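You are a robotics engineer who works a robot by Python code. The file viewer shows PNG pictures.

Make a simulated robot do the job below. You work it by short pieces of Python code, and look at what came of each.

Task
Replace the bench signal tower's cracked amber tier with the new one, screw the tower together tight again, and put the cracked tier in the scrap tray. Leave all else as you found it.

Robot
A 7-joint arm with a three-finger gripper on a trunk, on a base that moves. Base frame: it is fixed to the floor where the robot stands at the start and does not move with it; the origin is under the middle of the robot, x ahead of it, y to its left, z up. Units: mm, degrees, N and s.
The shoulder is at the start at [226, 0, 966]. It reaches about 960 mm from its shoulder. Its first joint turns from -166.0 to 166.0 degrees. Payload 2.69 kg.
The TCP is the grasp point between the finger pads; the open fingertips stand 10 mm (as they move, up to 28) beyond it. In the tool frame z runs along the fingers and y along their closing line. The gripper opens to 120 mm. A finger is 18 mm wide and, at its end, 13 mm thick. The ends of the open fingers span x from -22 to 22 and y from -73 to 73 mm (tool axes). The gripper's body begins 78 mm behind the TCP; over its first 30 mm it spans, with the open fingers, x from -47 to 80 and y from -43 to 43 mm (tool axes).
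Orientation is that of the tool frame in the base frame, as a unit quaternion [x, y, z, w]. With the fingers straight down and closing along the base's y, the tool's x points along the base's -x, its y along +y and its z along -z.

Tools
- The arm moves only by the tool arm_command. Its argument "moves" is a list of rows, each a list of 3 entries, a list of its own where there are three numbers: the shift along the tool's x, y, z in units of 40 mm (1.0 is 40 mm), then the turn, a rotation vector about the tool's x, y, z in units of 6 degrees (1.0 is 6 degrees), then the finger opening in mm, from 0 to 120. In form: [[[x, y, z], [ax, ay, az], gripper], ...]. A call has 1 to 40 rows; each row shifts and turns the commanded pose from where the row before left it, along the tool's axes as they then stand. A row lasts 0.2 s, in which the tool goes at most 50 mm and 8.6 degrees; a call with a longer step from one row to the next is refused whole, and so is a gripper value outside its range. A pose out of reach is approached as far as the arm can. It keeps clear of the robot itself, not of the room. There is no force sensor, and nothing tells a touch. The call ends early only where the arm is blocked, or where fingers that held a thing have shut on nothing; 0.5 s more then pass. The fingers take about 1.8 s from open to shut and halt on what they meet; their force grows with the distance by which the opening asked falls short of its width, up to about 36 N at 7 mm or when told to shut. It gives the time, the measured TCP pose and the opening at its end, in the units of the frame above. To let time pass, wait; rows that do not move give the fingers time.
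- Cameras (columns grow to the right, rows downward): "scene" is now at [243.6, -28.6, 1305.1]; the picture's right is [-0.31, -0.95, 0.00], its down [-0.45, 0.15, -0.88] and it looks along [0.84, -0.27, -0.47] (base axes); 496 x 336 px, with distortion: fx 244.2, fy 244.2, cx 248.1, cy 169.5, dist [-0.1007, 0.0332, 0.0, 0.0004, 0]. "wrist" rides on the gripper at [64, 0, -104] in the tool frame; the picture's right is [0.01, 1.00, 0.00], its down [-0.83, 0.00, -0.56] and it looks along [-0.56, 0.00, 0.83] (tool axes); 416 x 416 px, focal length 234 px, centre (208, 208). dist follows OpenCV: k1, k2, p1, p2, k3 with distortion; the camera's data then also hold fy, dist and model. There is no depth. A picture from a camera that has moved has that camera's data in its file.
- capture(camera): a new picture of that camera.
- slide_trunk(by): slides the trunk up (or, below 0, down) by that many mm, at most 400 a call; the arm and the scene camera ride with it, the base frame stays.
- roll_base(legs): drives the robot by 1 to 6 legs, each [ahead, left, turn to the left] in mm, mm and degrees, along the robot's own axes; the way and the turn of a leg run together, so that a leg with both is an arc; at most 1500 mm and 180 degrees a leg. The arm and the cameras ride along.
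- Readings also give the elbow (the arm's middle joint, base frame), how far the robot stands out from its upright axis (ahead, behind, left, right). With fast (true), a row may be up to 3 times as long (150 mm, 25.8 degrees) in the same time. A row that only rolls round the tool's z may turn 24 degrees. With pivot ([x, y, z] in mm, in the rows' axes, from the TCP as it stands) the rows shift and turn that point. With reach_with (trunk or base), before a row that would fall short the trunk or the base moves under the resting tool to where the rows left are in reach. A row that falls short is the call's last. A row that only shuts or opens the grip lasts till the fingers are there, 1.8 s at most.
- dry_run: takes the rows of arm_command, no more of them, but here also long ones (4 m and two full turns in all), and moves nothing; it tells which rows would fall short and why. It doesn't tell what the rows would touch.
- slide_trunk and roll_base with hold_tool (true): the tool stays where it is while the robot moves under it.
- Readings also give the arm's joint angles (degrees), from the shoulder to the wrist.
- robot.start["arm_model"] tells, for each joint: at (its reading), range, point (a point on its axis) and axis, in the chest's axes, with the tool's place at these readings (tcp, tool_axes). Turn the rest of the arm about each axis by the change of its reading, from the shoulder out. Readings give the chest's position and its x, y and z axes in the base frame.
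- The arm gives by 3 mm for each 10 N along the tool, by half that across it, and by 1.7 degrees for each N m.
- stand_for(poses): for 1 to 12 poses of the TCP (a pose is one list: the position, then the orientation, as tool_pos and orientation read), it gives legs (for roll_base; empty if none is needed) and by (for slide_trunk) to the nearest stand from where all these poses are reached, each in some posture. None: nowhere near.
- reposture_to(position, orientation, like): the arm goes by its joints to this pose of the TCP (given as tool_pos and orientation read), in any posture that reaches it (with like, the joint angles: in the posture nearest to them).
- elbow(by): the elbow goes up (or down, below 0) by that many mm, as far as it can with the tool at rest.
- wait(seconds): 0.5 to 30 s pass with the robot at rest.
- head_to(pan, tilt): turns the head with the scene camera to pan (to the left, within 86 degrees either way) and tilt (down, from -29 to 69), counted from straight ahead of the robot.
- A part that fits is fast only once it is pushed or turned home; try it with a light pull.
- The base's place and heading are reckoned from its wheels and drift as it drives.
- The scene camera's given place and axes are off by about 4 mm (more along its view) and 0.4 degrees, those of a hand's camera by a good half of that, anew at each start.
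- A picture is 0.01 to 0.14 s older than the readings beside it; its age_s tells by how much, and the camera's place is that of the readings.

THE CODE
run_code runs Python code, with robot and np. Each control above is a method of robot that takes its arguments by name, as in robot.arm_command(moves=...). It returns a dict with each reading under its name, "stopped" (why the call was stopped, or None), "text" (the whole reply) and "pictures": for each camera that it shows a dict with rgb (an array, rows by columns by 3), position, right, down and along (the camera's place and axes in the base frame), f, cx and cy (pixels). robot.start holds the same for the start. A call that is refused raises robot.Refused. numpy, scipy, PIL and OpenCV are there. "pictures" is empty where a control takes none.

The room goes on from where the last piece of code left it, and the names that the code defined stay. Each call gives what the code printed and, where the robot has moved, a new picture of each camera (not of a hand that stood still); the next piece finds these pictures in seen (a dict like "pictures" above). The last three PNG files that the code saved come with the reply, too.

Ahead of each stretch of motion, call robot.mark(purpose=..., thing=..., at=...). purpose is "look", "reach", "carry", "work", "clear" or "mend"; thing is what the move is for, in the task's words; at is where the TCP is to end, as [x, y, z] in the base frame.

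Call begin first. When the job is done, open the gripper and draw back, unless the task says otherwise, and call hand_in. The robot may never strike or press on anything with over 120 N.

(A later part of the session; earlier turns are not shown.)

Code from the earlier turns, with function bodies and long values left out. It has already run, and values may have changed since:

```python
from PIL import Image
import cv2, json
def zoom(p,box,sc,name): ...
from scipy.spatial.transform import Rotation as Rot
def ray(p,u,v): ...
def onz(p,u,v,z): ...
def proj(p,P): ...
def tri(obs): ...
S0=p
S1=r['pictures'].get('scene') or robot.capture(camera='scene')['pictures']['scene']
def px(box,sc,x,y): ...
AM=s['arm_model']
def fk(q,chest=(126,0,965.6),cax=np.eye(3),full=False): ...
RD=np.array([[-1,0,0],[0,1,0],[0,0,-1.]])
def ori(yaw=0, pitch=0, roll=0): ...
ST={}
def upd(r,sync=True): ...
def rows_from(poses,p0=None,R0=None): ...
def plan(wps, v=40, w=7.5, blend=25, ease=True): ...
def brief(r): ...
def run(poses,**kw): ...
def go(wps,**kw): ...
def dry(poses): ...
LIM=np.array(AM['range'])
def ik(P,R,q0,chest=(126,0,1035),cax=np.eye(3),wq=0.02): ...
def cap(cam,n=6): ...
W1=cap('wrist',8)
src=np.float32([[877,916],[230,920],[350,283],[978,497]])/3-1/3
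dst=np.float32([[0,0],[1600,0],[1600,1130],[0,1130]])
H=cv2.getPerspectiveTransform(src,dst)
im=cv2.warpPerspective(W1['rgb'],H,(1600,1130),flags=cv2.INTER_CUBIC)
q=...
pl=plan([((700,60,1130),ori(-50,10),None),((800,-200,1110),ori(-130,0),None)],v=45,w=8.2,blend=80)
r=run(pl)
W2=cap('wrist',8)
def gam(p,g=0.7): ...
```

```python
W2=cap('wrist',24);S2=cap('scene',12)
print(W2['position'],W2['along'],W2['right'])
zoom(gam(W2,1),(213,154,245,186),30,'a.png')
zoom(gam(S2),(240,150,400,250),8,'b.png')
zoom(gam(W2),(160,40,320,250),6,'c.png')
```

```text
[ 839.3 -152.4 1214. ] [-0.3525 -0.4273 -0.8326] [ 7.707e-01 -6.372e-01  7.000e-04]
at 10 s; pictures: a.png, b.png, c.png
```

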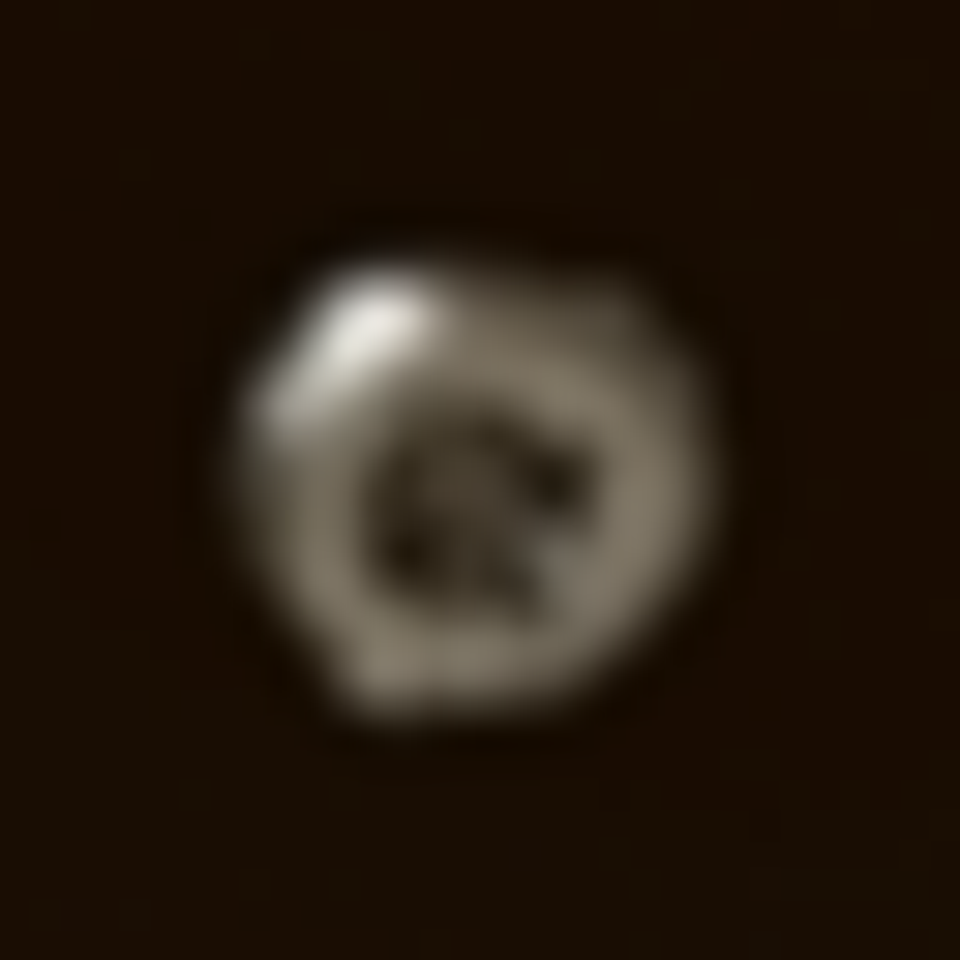

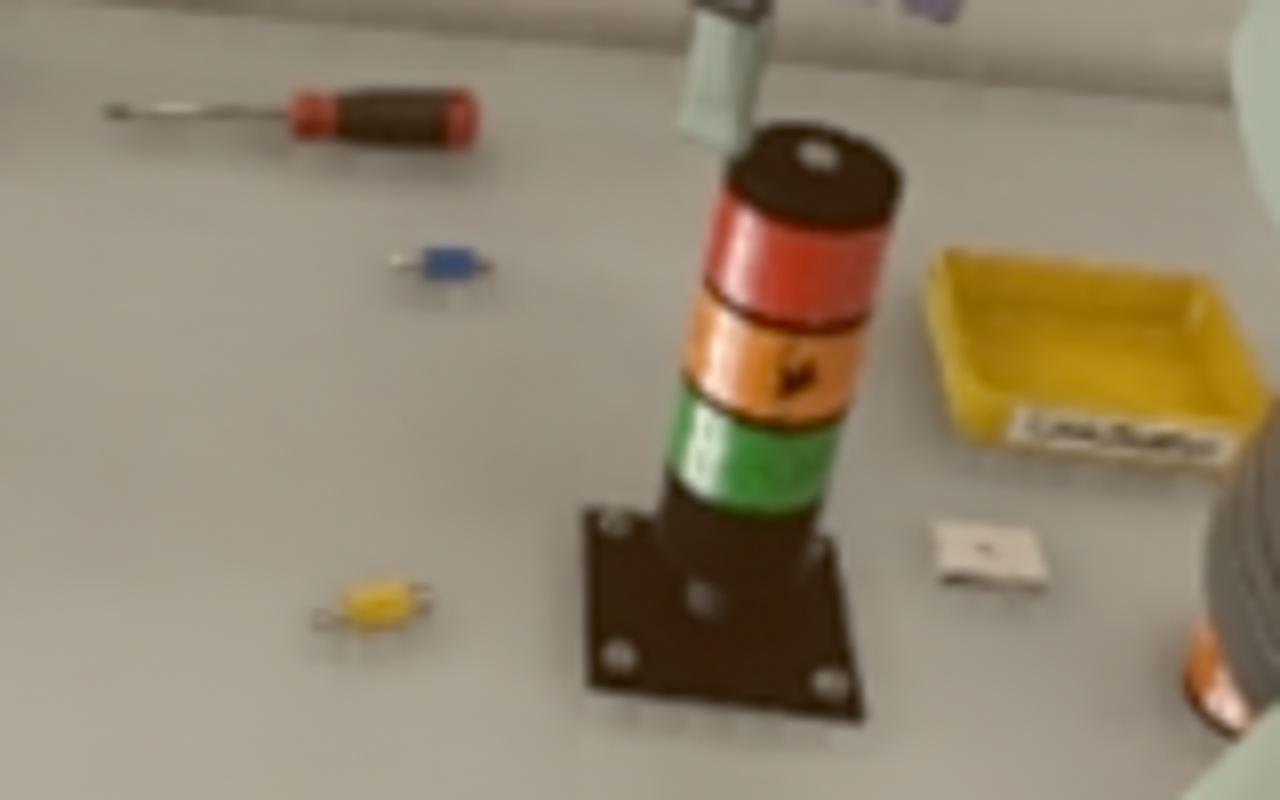

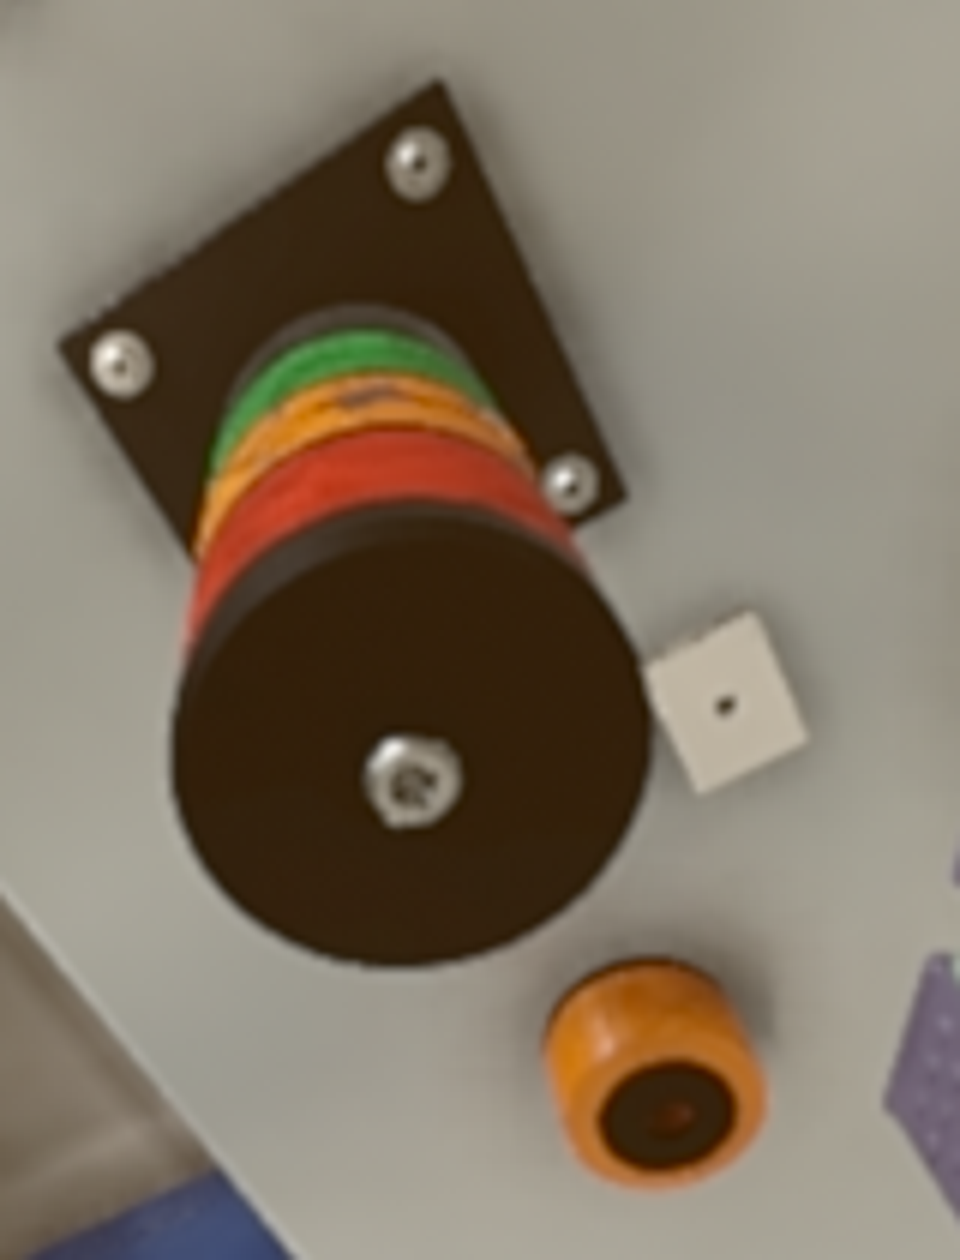

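```python
sb=lambda x,y:(S2,*px((240,150),8,x,y))
wb=lambda x,y:(W2,*px((160,40),6,x,y))
s0=lambda x,y:(S0,*px((180,120),6,x,y))
np.set_printoptions(precision=2,suppress=True)
print('screw',tri([sb(818,153),wb(413,781)]))
print('bolt FL',tri([sb(617,655),wb(120,364)]))
print('bolt BL',tri([sb(615,521),wb(417,163)]))
print('corner FL',tri([sb(588,684),wb(56,345)]))
print('corner BL',tri([sb(583,507),wb(440,78)]))
print('rest hole',tri([sb(988,548),wb(726,705)]))
print('new top',tri([s0(802,438),wb(668,1115)]))
print('yellow',tri([sb(378,604),(W2,*px((0,0),3,434,68))]))
for z in (853,867): print([onz(*sb(x,y),z) for x,y in[(100,111),(290,115),(480,120)]])
# cap outline radius
for z in (1050,1055,1060):
    pts=np.array([onz(*wb(x,y),z) for x,y in[(171,765),(653,740),(400,968),(230,895),(580,895)]])[:,:2]
    A=np.c_[2*pts,np.ones(len(pts))];so=np.linalg.lstsq(A,(pts**2).sum(1),rcond=None)[0]
    print(z,so[:2],np.sqrt(so[2]+so[0]**2+so[1]**2))
print(robot.wait(seconds=0.5)['text'])
```

```text
screw (array([ 806.35, -213.66, 1058.71]), [array([ 0.8, -0.2]), array([-1.5, -2.7])])
bolt FL (array([ 774.57, -168.94,  863.71]), [array([0.4, 0.1]), array([-0.4, -0.8])])
bolt BL (array([ 850.51, -181.4 ,  863.1 ]), [array([0.1, 0. ]), array([-0.1, -0.3])])
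corner FL (array([ 764.89, -157.14,  858.38]), [array([0.3, 0.1]), array([-0.3, -0.6])])
corner BL (array([ 863.7 , -172.02,  858.79]), [array([0.3, 0.1]), array([-0.3, -0.8])])
rest hole (array([ 840.12, -329.35,  862.87]), [array([ 0.6, -0.1]), array([-0.5, -0.9])])
new top (array([ 765.67, -408.59,  897.29]), [array([ 0.5, -0.4]), array([-0.6, -1. ])])
yellow (array([800.13, -82.37, 862.25]), [array([-0.1, -0. ]), array([0.1, 0.4])])
[array([1197.66,   37.1 ,  853.  ]), array([1198.63,  -68.  ,  853.  ]), array([1198.55, -172.88,  853.  ])]
[array([1172.02,   36.24,  867.  ]), array([1172.96,  -66.03,  867.  ]), array([1172.88, -168.08,  867.  ])]
1050 [ 805.27 -217.52] 30.057204058823512
1055 [ 806.31 -215.53] 29.140825886294028
1060 [ 807.34 -213.55] 28.22444771377638
clock: 10.6
tool_pos: [797.4, -200.0, 1110.5]
orientation: [0.906, 0.423, 0.0, -0.001]
grip_width: 120.1
joint angles: [47.5, 114.7, -78.6, 50.7, -76.6, 113.8, -41.5]
elbow: [471.2, -218.3, 1193.2]
trunk travel left (down, up): [-613.0, 0.0]
robot x, y, heading: [0.5, -0.4, -0.1]
stands out: [873.0, 306.0, 306.0, 306.0]
chest position: [125.4, 0.5, 1034.7]
chest axes: [[1.0, 0.0, 0.0], [0.0, 1.0, 0.0], [0.0, 0.0, 1.0]]
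head pan, tilt: [3.0, 30.0]
at 11 s; pictures: scene, wrist
```

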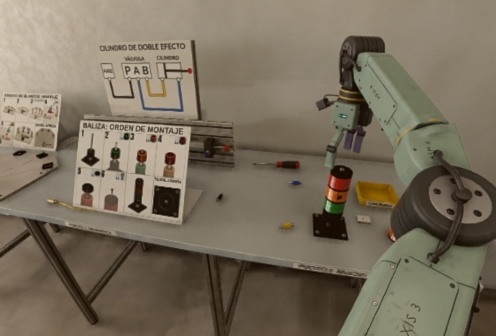

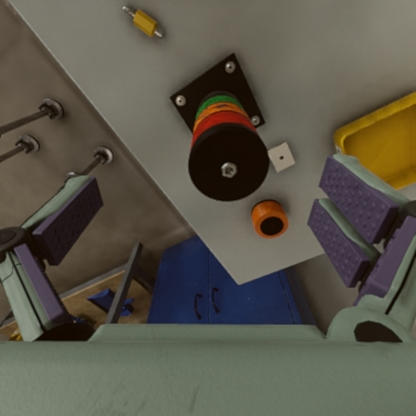

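```python
def fkq(q,chest): return fk(q,chest,full=True)
# fast analytic IK by swivel sampling, from the zero-pose geometry
def Rax(a,d): return Rot.from_rotvec(np.array(a,float)*np.radians(d)).as_matrix()
def axes0():
    T=np.eye(3);out=[]
    for i in range(7):
        a=np.array(AM['axis'][i]);a/=np.linalg.norm(a);out.append(T@a);T=T@Rax(a,-AM['at'][i])
    return np.round(out,2)
AX=axes0();print(AX)
def iks(P,R,sh):
    W=P-235.4*R[:,2]-np.array(sh);d=np.linalg.norm(W);l=np.hypot(360,35.3);off=np.degrees(np.arctan2(35.3,360))
    if d>2*l: return []
    q4=2*np.degrees(np.arccos(d/(2*l)))-2*off
    e=np.array([35.3,0,-360]);w0=e+Rax(AX[3],q4)@np.array([-35.3,0,-360]);out=[]
    for q3 in np.arange(-147,148,3.):
        w=Rax(AX[2],q3)@w0
        rr=np.hypot(w[0],w[2])
        if abs(W[2])>rr: continue
        a0=np.arctan2(w[2],w[0])
        for a in (np.arcsin(W[2]/rr),np.pi-np.arcsin(W[2]/rr)):
            q2=(np.degrees(a-a0)+180)%360-180
            w2=Rax(AX[1],q2)@w
            q1=(-np.degrees(np.arctan2(W[1],W[0])-np.arctan2(w2[1],w2[0]))+180)%360-180
            R3=Rax(AX[0],q1)@Rax(AX[1],q2)@Rax(AX[2],q3);R4=R3@Rax(AX[3],q4)
            M=R4.T@R@RD.T
            a_,b_,c_=Rot.from_matrix(M).as_euler('ZYZ',degrees=True)
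            for aa,bb,cc in((a_,b_,c_),(a_+180,-b_,c_+180)):
                q=np.array([q1,q2,q3,q4,aa*AX[4][2],bb*AX[5][1],cc*AX[6][2]]);q=(q+180)%360-180
                m=np.minimum(q-LIM[:,0],LIM[:,1]-q).min()
                if m>=0: out.append((q,m,R3@e+sh))
    return out
o=iks(ST['mp'],ST['mR'],(226,0,1035));print([np.round(x[0]) for x in o if abs(x[0][2]+78)<1])
import warnings;warnings.filterwarnings('ignore')
SC=np.array([807,-214,1059.])
for bx in (0,60,120,180,290):
    line=[]
    for yaw in range(-120,151,15):
        R=ori(yaw,82,180);P=SC+[0,0,152]-18*R[:,2]
        o=[x for x in iks(P,R,(226+bx,0,1035)) if x[0][2]<-40 and x[0][5]>0]
        line.append(f"{yaw}:{int(min(x[0][2] for x in o))}..{int(max(x[0][2] for x in o))}" if o else f"{yaw}:-")
    print(bx,' '.join(line))
```

```text
[[ 0.  0. -1.]
 [-0. -1.  0.]
 [-0. -0. -1.]
 [ 0. -1.  0.]
 [-0. -0. -1.]
 [ 0. -1.  0.]
 [-0. -0. -1.]]
[]
0 -120:- -105:-147..-147 -90:-120..-114 -75:-105..-42 -60:-96..-42 -45:-90..-66 -30:-87..-51 -15:-87..-42 0:-90..-42 15:-93..-42 30:-102..-42 45:-114..-42 60:-147..-42 75:- 90:- 105:- 120:- 135:- 150:-
60 -120:- -105:- -90:- -75:-96..-96 -60:-90..-42 -45:-84..-63 -30:-81..-48 -15:-81..-42 0:-84..-42 15:-90..-42 30:-96..-42 45:-105..-42 60:-123..-42 75:-147..-42 90:- 105:- 120:- 135:- 150:-
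120 -120:- -105:- -90:- -75:- -60:-84..-42 -45:-78..-60 -30:-75..-42 -15:-75..-42 0:-78..-42 15:-84..-42 30:-90..-42 45:-99..-42 60:-111..-42 75:-132..-42 90:- 105:- 120:- 135:- 150:-
180 -120:- -105:- -90:- -75:- -60:-78..-75 -45:-72..-57 -30:-69..-42 -15:-72..-42 0:-75..-42 15:-81..-42 30:-87..-42 45:-96..-42 60:-105..-42 75:-117..-42 90:- 105:- 120:- 135:- 150:-
290 -120:- -105:- -90:- -75:- -60:- -45:-63..-45 -30:-63..-42 -15:-66..-42 0:-72..-42 15:-78..-42 30:-84..-42 45:-90..-42 60:-96..-42 75:-105..-42 90:- 105:- 120:- 135:- 150:-
at 11 s; pictures: none, as the robot has not moved
```

```python
def iks(P,R,sh,step=3.):
    sh=np.array(sh,float)
    W=P-235.4*R[:,2]-sh;d=np.linalg.norm(W);l=np.hypot(360,35.3);off=np.degrees(np.arctan2(35.3,360))
    if d>2*l: return []
    q4=2*np.degrees(np.arccos(d/(2*l)))+2*off
    e=np.array([35.3,0,-360]);w0=e+Rax(AX[3],q4)@np.array([-35.3,0,-360]);out=[]
    for q3 in np.arange(-147,148,step):
        w=Rax(AX[2],q3)@w0
        rr=np.hypot(w[0],w[2])
        if abs(W[2])>rr: continue
        a0=np.arctan2(w[2],w[0])
        for a in (np.arcsin(W[2]/rr),np.pi-np.arcsin(W[2]/rr)):
            q2=(np.degrees(a-a0)+180)%360-180
            w2=Rax(AX[1],q2)@w
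            q1=(-np.degrees(np.arctan2(W[1],W[0])-np.arctan2(w2[1],w2[0]))+180)%360-180
            R3=Rax(AX[0],q1)@Rax(AX[1],q2)@Rax(AX[2],q3);R4=R3@Rax(AX[3],q4)
            M=R4.T@R@RD.T
            a_,b_,c_=Rot.from_matrix(M).as_euler('ZYZ',degrees=True)
            for aa,bb,cc in((a_,b_,c_),(a_+180,-b_,c_+180)):
                q=np.array([q1,q2,q3,q4,aa*AX[4][2],bb*AX[5][1],cc*AX[6][2]]);q=(q+180)%360-180
                m=np.minimum(q-LIM[:,0],LIM[:,1]-q).min()
                if m>=0: out.append((q,m,R3@e+sh))
    return out
o=iks(ST['mp'],ST['mR'],(226,0,1035));print([np.round(x[0]) for x in o if abs(x[0][2]+78)<1])
def rng(o):
    v=sorted(set(int(round(x[0][2])) for x in o));out=[];
    if not v: return '-'
    a=v[0];b=a
    for x in v[1:]:
        if x-b>4: out.append(f"{a}..{b}");a=x
        b=x
    out.append(f"{a}..{b}");return ','.join(out)
for bx in (0,60,120,180,290):
    line=[]
    for yaw in range(-165,136,15):
        R=ori(yaw,82,180);P=SC+[0,0,152]-18*R[:,2]
        o=[x for x in iks(P,R,(226+bx,0,1035)) if x[0][1]>0]
        line.append(f"{yaw}:{rng(o)}")
    print(bx,'  '.join(line))
for z in (1130,1150,1170,1200,1240):
    print(z,[(bx,rng(iks(np.array([807,-214,z]),ori(180),(226+bx,0,1035)))) for bx in (-40,0,60,120,200,290)])
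```

```text
[array([  48.,  115.,  -78.,   51.,  103., -114.,  139.]), array([ 48., 115., -78.,  51., -77., 114., -41.])]
0 -165:-  -150:-  -135:-  -120:-  -105:-15..120  -90:-27..102  -75:-33..90  -60:-81..-72,-39..81  -45:-75..75  -30:-72..-9,0..72  -15:-72..-12,12..72  0:-75..75  15:-81..45,63..81  30:-87..33  45:-96..27  60:-114..18  75:-147..-12  90:-  105:-  120:-  135:-
60 -165:-  -150:-  -135:-  -120:6..120  -105:-12..102  -90:-21..90  -75:-24..81  -60:-75..-75,-27..75  -45:-69..-51,-33..69  -30:-63..-12,3..63  -15:-63..-6,12..63  0:-69..33,48..69  15:-75..27,75..75  30:-81..24  45:-90..21  60:-102..12  75:-120..-6  90:-  105:-  120:-  135:-
120 -165:-  -150:-  -135:27..117  -120:-3..102  -105:-12..93  -90:-18..84  -75:-21..75  -60:-18..66  -45:-60..-54,-12..60  -30:-54..-24,6..54  -15:-57..3,36..57  0:-63..15,60..63  15:-69..18  30:-78..21  45:-87..18  60:-96..9  75:-105..-6  90:-108..-45  105:-  120:-  135:-
180 -165:-  -150:42..99  -135:9..99  -120:-6..90  -105:-15..84  -90:-18..75  -75:-18..66  -60:-9..57  -45:-48..-48,3..48  -30:-45..-30,24..45  -15:-48..-9,45..48  0:-54..6  15:-66..15  30:-72..18  45:-81..15  60:-90..9  75:-99..-3  90:-108..-30  105:-  120:-  135:-
290 -165:21..96  -150:0..90  -135:-9..84  -120:-15..78  -105:-18..69  -90:-18..60  -75:-12..51  -60:-  -45:-  -30:-  -15:-  0:-48..9  15:-60..15  30:-69..18  45:-75..18  60:-84..12  75:-90..0  90:-96..-18  105:-  120:-  135:-
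1130 [(-40, '-'), (0, '-99..-84,84..99'), (60, '-84..-75,75..84'), (120, '-75..-69,69..75'), (200, '-66..-63,63..66'), (290, '-57..-54,54..57')]
1150 [(-40, '-'), (0, '-99..-93,93..99'), (60, '-84..-78,78..84'), (120, '-75..-72,72..75'), (200, '-66..-63,63..66'), (290, '-57..-54,54..57')]
1170 [(-40, '-'), (0, '-'), (60, '-'), (120, '-'), (200, '-63..-63,63..63'), (290, '-54..-54,54..54')]
1200 [(-40, '-'), (0, '-'), (60, '-'), (120, '-'), (200, '-'), (290, '-')]
1240 [(-40, '-'), (0, '-'), (60, '-'), (120, '-'), (200, '-'), (290, '-')]
at 11 s; pictures: none, as the robot has not moved
```

```python
for pit in (82,):
  for sz in (1035,985):
    for bx in (-60,-30,0,60,120):
        line=[]
        for yaw in range(-80,101,10):
            R=ori(yaw,pit,180);P=SC+[0,0,152]-18*R[:,2]
            o=[x for x in iks(P,R,(226+bx,0,sz)) if x[0][1]>0 and x[0][5]>0 and x[0][4]<60 and x[0][2]<20]
            line.append(f"{yaw}:{rng(o)}")
        print(sz,bx,'  '.join(line))
for yaw in range(-40,71,10):
    R=ori(yaw,82,180);P=SC+[0,0,152]-18*R[:,2]
    print(yaw,[(np.round(x[0]),np.round(x[2])) for x in iks(P,R,(226,0,1035)) if x[0][1]>0 and x[0][5]>0 and x[0][2]==-69])
```

```text
1035 -60 -80:-105..-99  -70:-96..-81  -60:-90..-72  -50:-84..-66  -40:-81..-60  -30:-78..-51  -20:-78..-33  -10:-78..-6  0:-81..18  10:-84..18  20:-87..18  30:-93..18  40:-102..18  50:-114..18  60:-147..18  70:-  80:-  90:-  100:-
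1035 -30 -80:-  -70:-90..-87  -60:-87..-72  -50:-81..-66  -40:-78..-57  -30:-75..-48  -20:-75..-30  -10:-75..-3  0:-78..18  10:-81..18  20:-84..18  30:-90..18  40:-96..18  50:-105..18  60:-123..18  70:-147..18  80:-  90:-  100:-
1035 0 -80:-  -70:-87..-87  -60:-81..-72  -50:-78..-63  -40:-75..-57  -30:-72..-45  -20:-72..-27  -10:-72..0  0:-75..18  10:-78..18  20:-81..18  30:-87..18  40:-93..18  50:-102..18  60:-114..18  70:-141..6  80:-  90:-  100:-
1035 60 -80:-  -70:-  -60:-75..-75  -50:-69..-60  -40:-66..-51  -30:-63..-39  -20:-63..-18  -10:-66..6  0:-69..18  10:-72..18  20:-78..18  30:-81..18  40:-87..18  50:-93..18  60:-102..12  70:-111..3  80:-135..-18  90:-  100:-
1035 120 -80:-  -70:-  -60:-  -50:-63..-60  -40:-57..-48  -30:-54..-30  -20:-54..-9  -10:-57..6  0:-63..15  10:-66..18  20:-72..18  30:-78..18  40:-84..18  50:-87..15  60:-96..9  70:-102..3  80:-111..-12  90:-108..-45  100:-
985 -60 -80:-99..-90  -70:-90..-75  -60:-84..-69  -50:-81..-63  -40:-75..-54  -30:-75..-42  -20:-72..-27  -10:-72..-6  0:-75..15  10:-78..18  20:-84..18  30:-87..18  40:-96..18  50:-108..18  60:-147..18  70:-  80:-  90:-  100:-
985 -30 -80:-  -70:-87..-81  -60:-81..-66  -50:-75..-60  -40:-72..-51  -30:-69..-42  -20:-69..-24  -10:-69..-3  0:-72..18  10:-75..18  20:-81..18  30:-84..18  40:-93..18  50:-102..18  60:-120..18  70:-  80:-  90:-  100:-
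985 0 -80:-  -70:-  -60:-75..-69  -50:-72..-57  -40:-69..-48  -30:-66..-39  -20:-66..-21  -10:-66..0  0:-69..18  10:-72..18  20:-78..18  30:-81..18  40:-87..18  50:-96..18  60:-108..18  70:-147..9  80:-  90:-  100:-
985 60 -80:-  -70:-  -60:-69..-69  -50:-63..-57  -40:-60..-42  -30:-57..-30  -20:-57..-15  -10:-60..6  0:-63..18  10:-66..18  20:-72..18  30:-75..18  40:-81..18  50:-87..18  60:-96..12  70:-108..3  80:-132..-30  90:-  100:-
985 120 -80:-  -70:-  -60:-  -50:-57..-54  -40:-51..-42  -30:-48..-27  -20:-48..-9  -10:-51..0  0:-57..9  10:-60..15  20:-66..18  30:-72..18  40:-78..18  50:-84..15  60:-90..12  70:-96..3  80:-105..-12  90:-  100:-
-40 [(array([  71.,  111.,  -69.,  115., -144.,   91.,   81.]), array([ 364., -303., 1175.]))]
-30 [(array([  81.,  114.,  -69.,  118., -139.,   75.,   82.]), array([ 311., -313., 1195.]))]
-20 [(array([  89.,  116.,  -69.,  119., -135.,   58.,   80.]), array([ 266., -318., 1202.]))]
-10 [(array([  94.,  114.,  -69.,  118., -131.,   42.,   73.]), array([ 237., -325., 1194.]))]
0 [(array([  96.,  111.,  -69.,  115., -118.,   30.,   56.]), array([ 222., -334., 1174.]))]
10 [(array([ 96., 107., -69., 110., -91.,  23.,  24.]), array([ 221., -342., 1152.]))]
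20 [(array([ 95., 104., -69., 103., -57.,  25., -14.]), array([ 231., -348., 1132.]))]
30 [(array([ 91., 101., -69.,  95., -36.,  35., -38.]), array([ 252., -351., 1118.]))]
40 [(array([ 86., 100., -69.,  85., -26.,  48., -51.]), array([ 281., -350., 1109.]))]
50 [(array([ 80.,  99., -69.,  73., -20.,  62., -59.]), array([ 319., -342., 1106.]))]
60 [(array([ 72., 100., -69.,  59., -17.,  77., -64.]), array([ 364., -326., 1108.]))]
70 [(array([ 62., 101., -69.,  39., -16.,  95., -68.]), array([ 422., -293., 1117.]))]
at 11 s; pictures: none, as the robot has not moved
```

```python
zoom(gam(S2),(0,0,496,336),3,'a.png')
print('panel',onz(S2,233,168,853),onz(S1,233,152,853),tri([(S1,232.3,104.5),(S2,232.5,121.5)]))
print('legs',[onz(S2,u,v,822) for u,v in[(207,255),(216,256),(92,230),(118,237)]])
print('feet',[onz(W2,u/3,v/3,0) for u,v in[(155,325),(83,430),(308,465),(218,535)]])
print('feet S1',[onz(S1,u/3,v/3,0) for u,v in[(268,945),(427,730),(1068,836)]])
print('sheet',onz(S2,180,223,853),onz(S2,202,192,853),'back',onz(S2,260,155,853),onz(S2,330,160,853))
```

```text
panel [1152.56  117.22  853.  ] [1165.9   116.18  853.  ] (array([1193.28,  117.03, 1046.82]), [array([-0.2,  0. ]), array([0.2, 0. ])])
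legs [array([708.32, 145.5 , 822.  ]), array([706.44, 119.46, 822.  ]), array([778.2, 540.5, 822. ]), array([755.96, 437.55, 822.  ])]
feet [array([111.08, 155.47,   0.  ]), array([-144.87,  143.65,    0.  ]), array([ 105.74, -146.75,    0.  ]), array([-142.78, -122.6 ,    0.  ])]
feet S1 [array([878.91, 899.23,   0.  ]), array([1407.61,  819.66,    0.  ]), array([1194.55, -608.17,    0.  ])]
sheet [800.56 245.78 853.  ] [969.32 212.41 853.  ] back [1282.92    2.78  853.  ] [1250.14 -320.12  853.  ]
at 11 s; pictures: a.png
```

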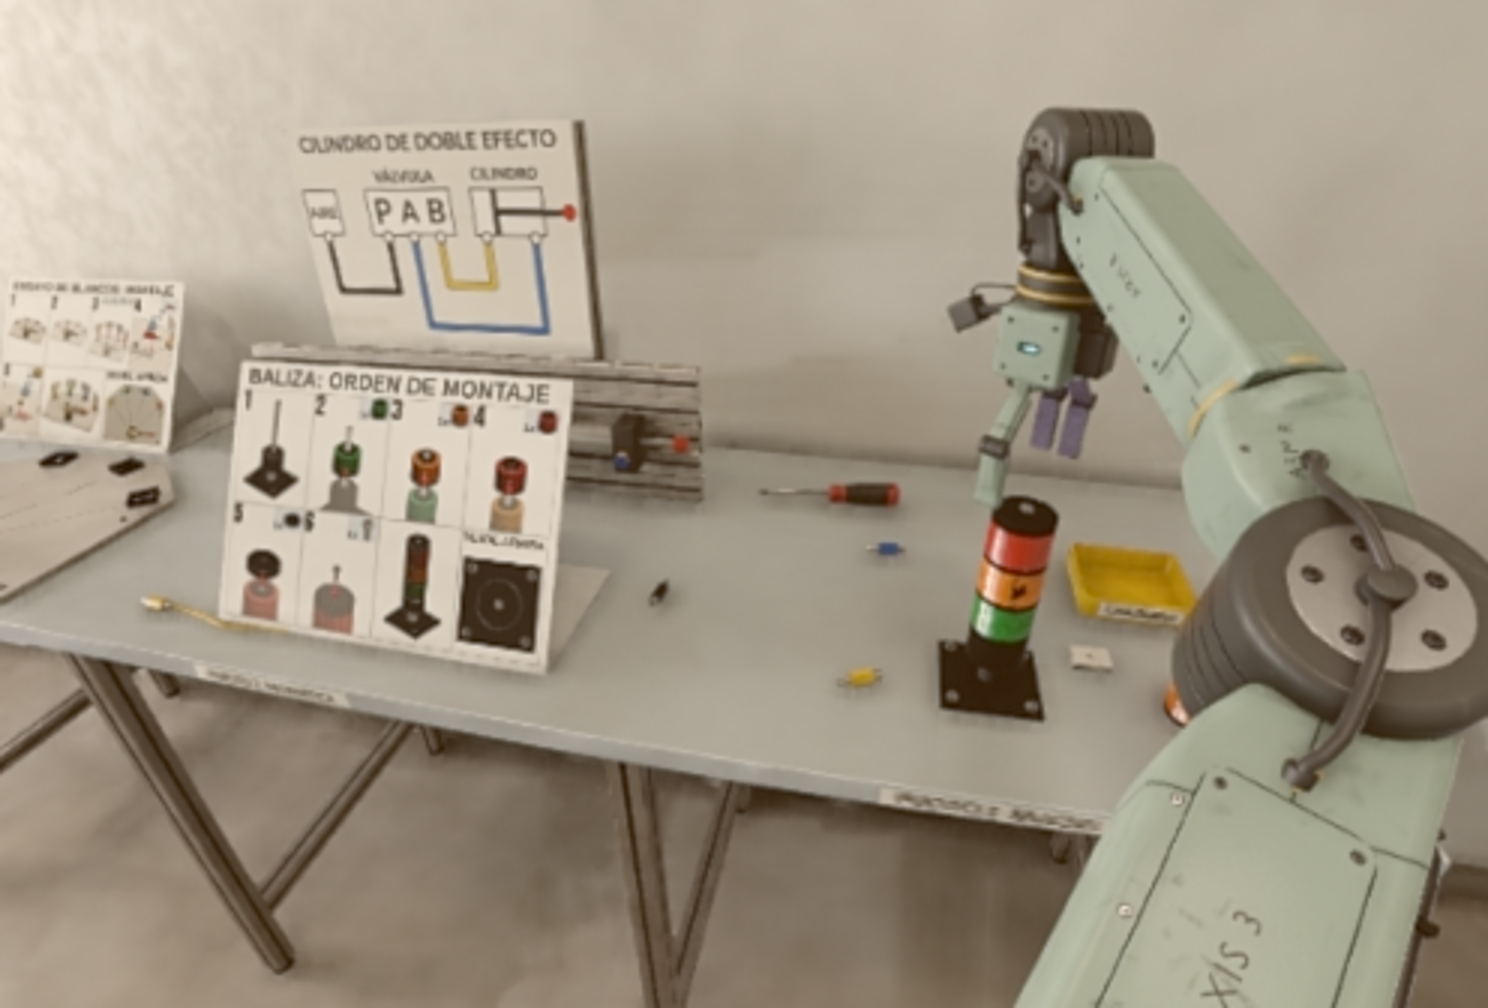

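```python
upd(robot.wait(seconds=0.5)) if False else upd(ST['r'])
robot.mark(purpose="reach",thing="screwdriver",at=[1172,-118,885])
pl=plan([((760,-290,1110),ori(-270,4),80)],w=8.3)
d=dry(pl)
if 'every row' in d['text']:
    r=run(pl)
    if not r['stopped']:
        r=upd(robot.roll_base(legs=[[355,185,0]]));print(r['text'])
        W3=cap('wrist',8);S3=cap('scene',8)
        zoom(gam(W3),(0,0,416,416),3,'a.png')
```

```text
every row is in reach
t 14.5 pos [759.6, -291.5, 1111.8] q [-0.704, 0.709, 0.023, 0.024] grip 79.5 J [56.0, 117.7, -86.2, 46.3, -67.2, 111.6, 86.8] elbow [433.6, -243.8, 1207.0] trunk [-613.0, 0.0] stopped None
  err [-0.4 -1.5  1.8] [-0.19 -0.07 -0.41]
clock: 17.2
tool_pos: [1114.0, -104.1, 1111.8]
orientation: [0.707, -0.706, -0.024, -0.025]
grip_width: 79.5
joint angles: [56.0, 117.7, -86.2, 46.3, -67.2, 111.6, 86.6]
elbow: [788.5, -57.5, 1205.7]
trunk travel left (down, up): [-613.0, 0.0]
robot x, y, heading: [349.7, 182.3, 0.3]
stands out: [821.0, 306.0, 306.0, 385.0]
chest position: [478.1, 182.3, 1036.4]
chest axes: [[1.0, 0.006, -0.0003], [-0.006, 1.0, 0.0], [0.0003, 0.0, 1.0]]
head pan, tilt: [3.0, 30.0]
at 17 s; pictures: scene, wrist, a.png
```

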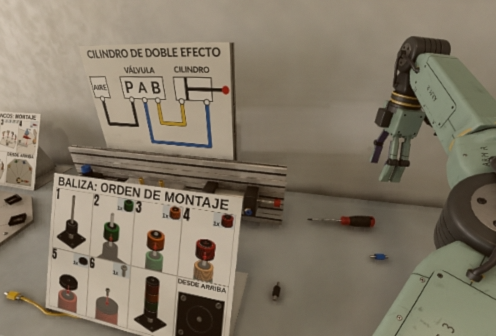

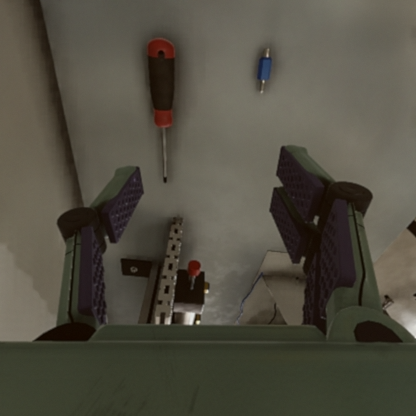

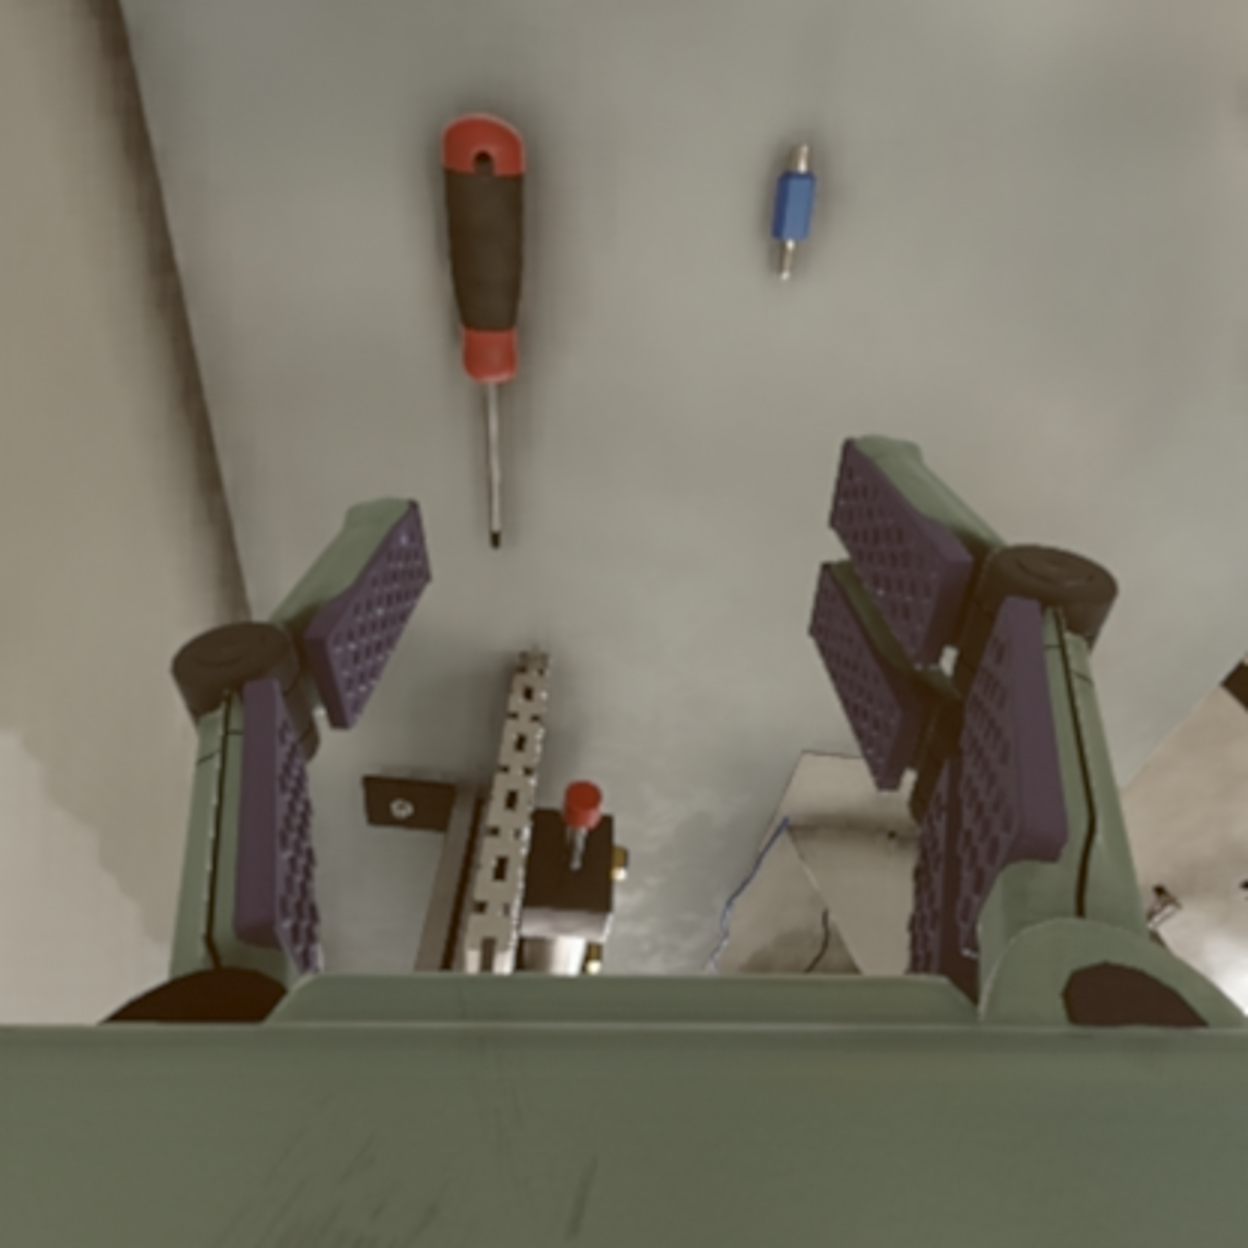

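```python
print(W3['position'],W3['along'],W3['right']);print(S3['position'])
zoom(gam(S3),(300,200,400,270),12,'a.png')
zoom(gam(W3),(120,30,220,190),8,'b.png')
```

```text
[1115.6 -173.9 1209.8] [-0.    0.61 -0.79] [-1.   -0.01 -0.  ]
[ 600.2  188.3 1371.8]
at 17 s; pictures: a.png, b.png
```

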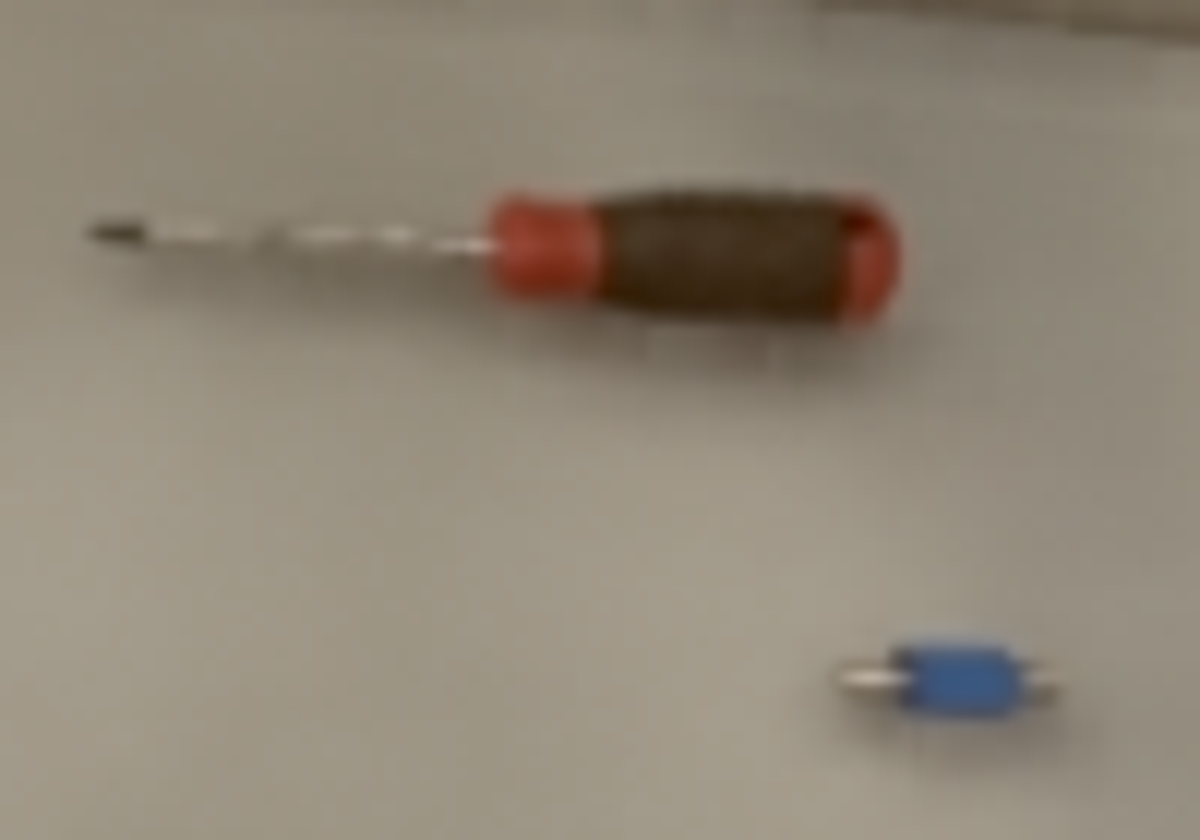

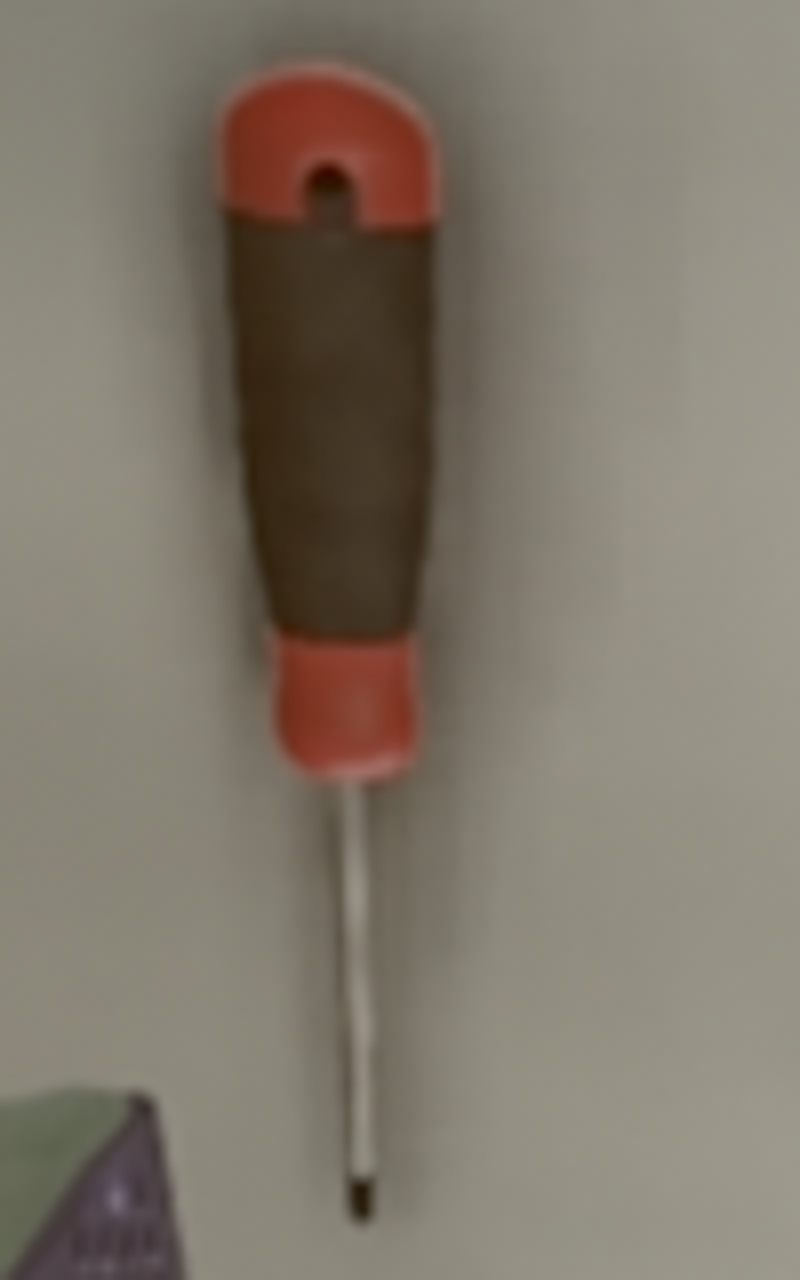

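```python
sb=lambda x,y:(S3,*px((300,200),12,x,y))
wb=lambda x,y:(W3,*px((120,30),8,x,y))
print('tip',tri([sb(84,233),wb(362,1224)]))
print('black start',tri([sb(146,234),wb(361,1179)]))
print('end',tri([sb(897,262),wb(322,66)]))
print('blue',tri([sb(958,682),(W3,*px((0,0),3,794,206))]))
for z in (865,868): print(z,[onz(*wb(x,y),z) for x,y in[(362,1224),(347,770),(340,600),(236,380),(435,380),(322,66)]])
print('wall',onz(W3,40,2,853),onz(W3,83,205,853))
ch=np.array(r['chest position']);SH=ch+[100,0,0]
for z in (960,885):
    for q,m,e in iks(np.array([1172,-118,z]),ori(90,7),SH,step=15):
        if q[5]>0 and q[1]>0 and q[2]<0: print(z,np.round(q),np.round(e),round(np.hypot(e[0]-807,e[1]+214)))
```

```text
tip (array([1189.19,   40.21,  858.81]), [array([-0.3, -0.4]), array([ 0.5, -0.8])])
black start (array([1186.57,   25.72,  862.54]), [array([-0.6, -0.7]), array([ 1. , -1.3])])
end (array([1171.56, -164.55,  870.55]), [array([-0.4, -0.2]), array([ 0.6, -1.1])])
blue (array([1042.79, -132.84,  861.69]), [array([-0.3, -0.1]), array([ 0.5, -0.7])])
865 [array([1189.04,   37.95,  865.  ]), array([1181.35,  -58.99,  865.  ]), array([1179.26,  -88.32,  865.  ]), array([1192.28, -121.93,  865.  ]), array([1159.95, -122.1 ,  865.  ]), array([1173.32, -163.31,  865.  ])]
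868 [array([1188.41,   36.11,  868.  ]), array([1180.77,  -59.99,  868.  ]), array([1178.7 ,  -89.06,  868.  ]), array([1191.62, -122.38,  868.  ]), array([1159.56, -122.55,  868.  ]), array([1172.82, -163.4 ,  868.  ])]
wall [1308.74 -195.49  853.  ] [1353.13   96.17  853.  ]
960 [  41.  121. -147.   42.  -21.   87.   70.] [ 836.  -13. 1198.] 203
960 [  45.  118. -132.   42.  -34.   89.   75.] [ 829.  -32. 1185.] 184
960 [  48.  114. -117.   42.  -48.   92.   79.] [ 825.  -47. 1167.] 168
960 [  50.  109. -102.   42.  -62.   97.   82.] [ 824.  -60. 1144.] 155
960 [ 51. 103. -87.  42. -76. 102.  84.] [ 827.  -67. 1118.] 149
960 [ 50.  97. -72.  42. -91. 108.  85.] [ 834.  -67. 1092.] 149
960 [  47.   92.  -57.   42. -107.  114.   84.] [ 844.  -61. 1067.] 158
885 [  42.  118. -147.   49.  -23.   77.   71.] [ 837.  -26. 1180.] 190
885 [  47.  114. -132.   49.  -37.   80.   77.] [ 827.  -48. 1163.] 168
885 [  51.  109. -117.   49.  -51.   85.   81.] [ 820.  -66. 1140.] 149
885 [  53.  103. -102.   49.  -65.   90.   85.] [ 817.  -79. 1110.] 135
885 [ 54.  96. -87.  49. -80.  97.  87.] [ 818.  -85. 1077.] 129
885 [ 53.  89. -72.  49. -95. 104.  87.] [ 824.  -83. 1044.] 132
885 [  50.   83.  -57.   49. -110.  110.   85.] [ 834.  -73. 1014.] 144
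at 17 s; pictures: none, as the robot has not moved
```

```python
Rg=ori(85.4,7)
r=go([((1175.5,-128,945),Rg,60)],v=40)
W4=cap('wrist',12);S4=cap('scene',8)
W4['tp']=ST['mp'].copy();W4['tR']=ST['mR'].copy()
zoom(gam(W4),(0,0,416,416),3,'a.png')
print(W4['tR'].T@(W4['position']-W4['tp']),W4['tR'].T@W4['along'],W4['tR'].T@W4['right'])
```

```text
t 19.0 pos [1176.8, -125.3, 945.1] q [-0.676, 0.734, 0.041, 0.044] grip 58.6 J [50.7, 103.5, -92.4, 40.7, -72.3, 99.1, 86.6] elbow [830.8, -63.3, 1119.0] trunk [-613.0, 0.0] stopped None
  err [1.3 2.7 0.1] [-0.1   0.05 -0.11]
[  65.14   -1.47 -103.78] [-0.56  0.    0.83] [ 0.01  1.   -0.  ]
at 19 s; pictures: scene, wrist, a.png
```

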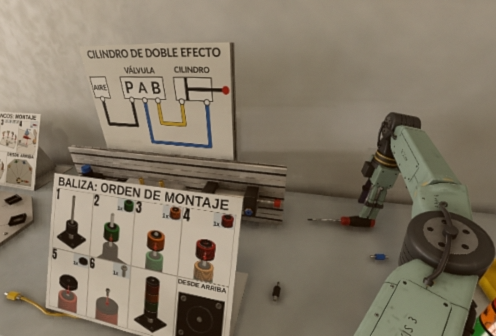

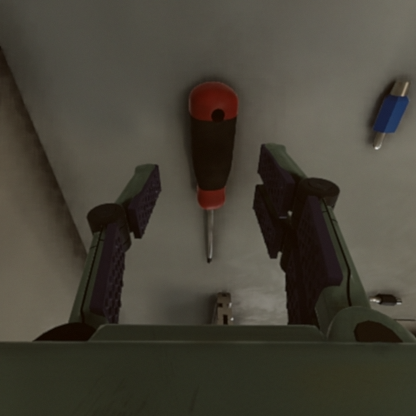

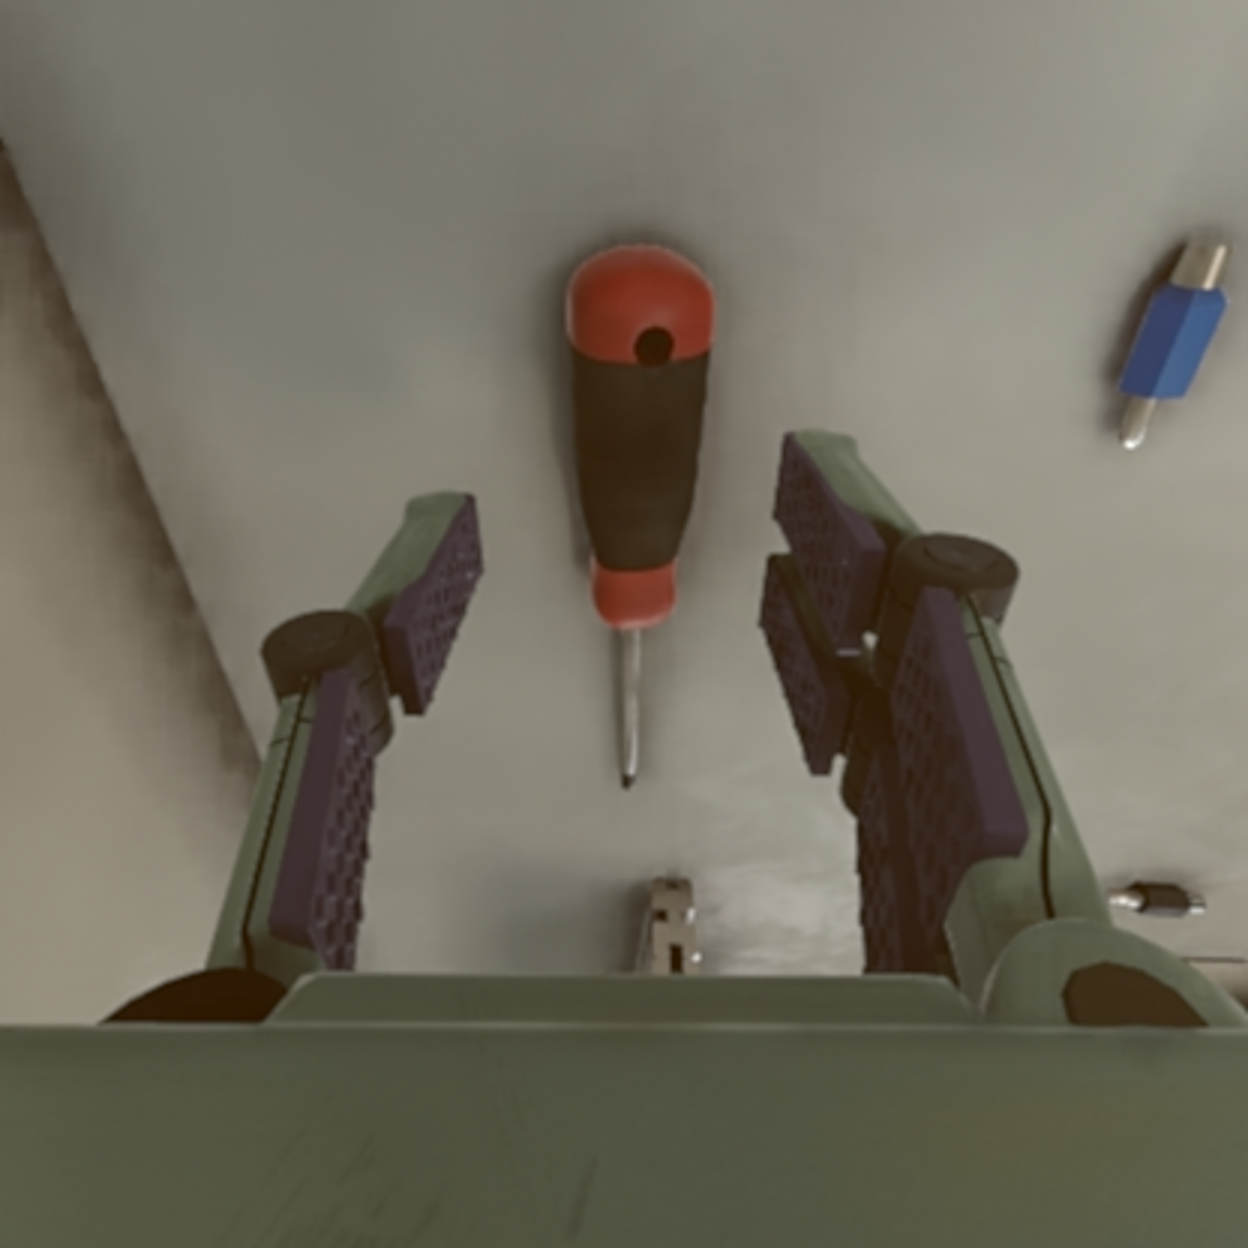

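```python
zoom(gam(W4),(190,230,230,270),20,'a.png')
w4=lambda x,y:(W4,*px((0,0),3,x,y))
w3=lambda x,y:(W3,*px((0,0),3,x,y))
print('tip',tri([wb(362,1224),w4(628,789)]))
print('hole',tri([wb(329,196),w4(654,347)]))
print('blue tip',tri([w3(785,276),w4(1129,442)]))
print('blue end',tri([w3(804,147),w4(1211,243)]))
for z in (865,868,871):
    print(z,[onz(*w4(x,y),z) for x,y in[(576,440),(701,440),(641,245),(632,622)]])
# fingertips in the tool frame
CT=dict(position=np.array([64,0,-104.]),right=W4['tR'].T@W4['right'],down=W4['tR'].T@W4['down'],along=W4['tR'].T@W4['along'],f=234.2,cx=208,cy=208)
for x,y,X in[(471,495,9),(484,570,-9),(788,434,22),(774,515,4),(771,556,-4),(759,622,-22)]:
    o,d=ray(CT,*px((0,0),3,x,y));print(o+d*(X-o[0])/d[0])
# table back edge from two views
for z in (848,853,858):
    a,b_=onz(W3,40,2,z),onz(W3,83,205,z);c_=onz(*w4(100,385),z);t=(b_-a)/np.linalg.norm(b_-a);print(z,np.cross(t,c_-a)[2])
```

```text
tip (array([1189.18,   38.68,  863.75]), [array([ 0., -0.]), array([-0.1,  0.1])])
hole (array([1169.99, -149.06,  888.12]), [array([ 0.2, -0.2]), array([-0.4,  0.3])])
blue tip (array([1043.63, -105.88,  865.18]), [array([ 0.3, -0.4]), array([-0.6,  0.6])])
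blue end (array([1042.52, -153.62,  863.22]), [array([ 0.2, -0.5]), array([-0.6,  0.8])])
865 [array([1191.45, -118.29,  865.  ]), array([1158.02, -115.71,  865.  ]), array([1171.16, -163.97,  865.  ]), array([1180.96,  -53.11,  865.  ])]
868 [array([1191.12, -119.72,  868.  ]), array([1158.25, -117.19,  868.  ]), array([1171.18, -164.62,  868.  ]), array([1180.81,  -55.66,  868.  ])]
871 [array([1190.79, -121.16,  871.  ]), array([1158.49, -118.67,  871.  ]), array([1171.19, -165.28,  871.  ]), array([1180.66,  -58.22,  871.  ])]
[  9.   -29.44  23.3 ]
[ -9.   -29.23  25.73]
[22.   29.98 21.39]
[ 4.   30.41 25.63]
[-4.   30.35 23.19]
[-22.    30.34  25.92]
848 -3.171773398724291
853 -2.2515379956622414
858 -1.331302592600018
at 19 s; pictures: a.png
```

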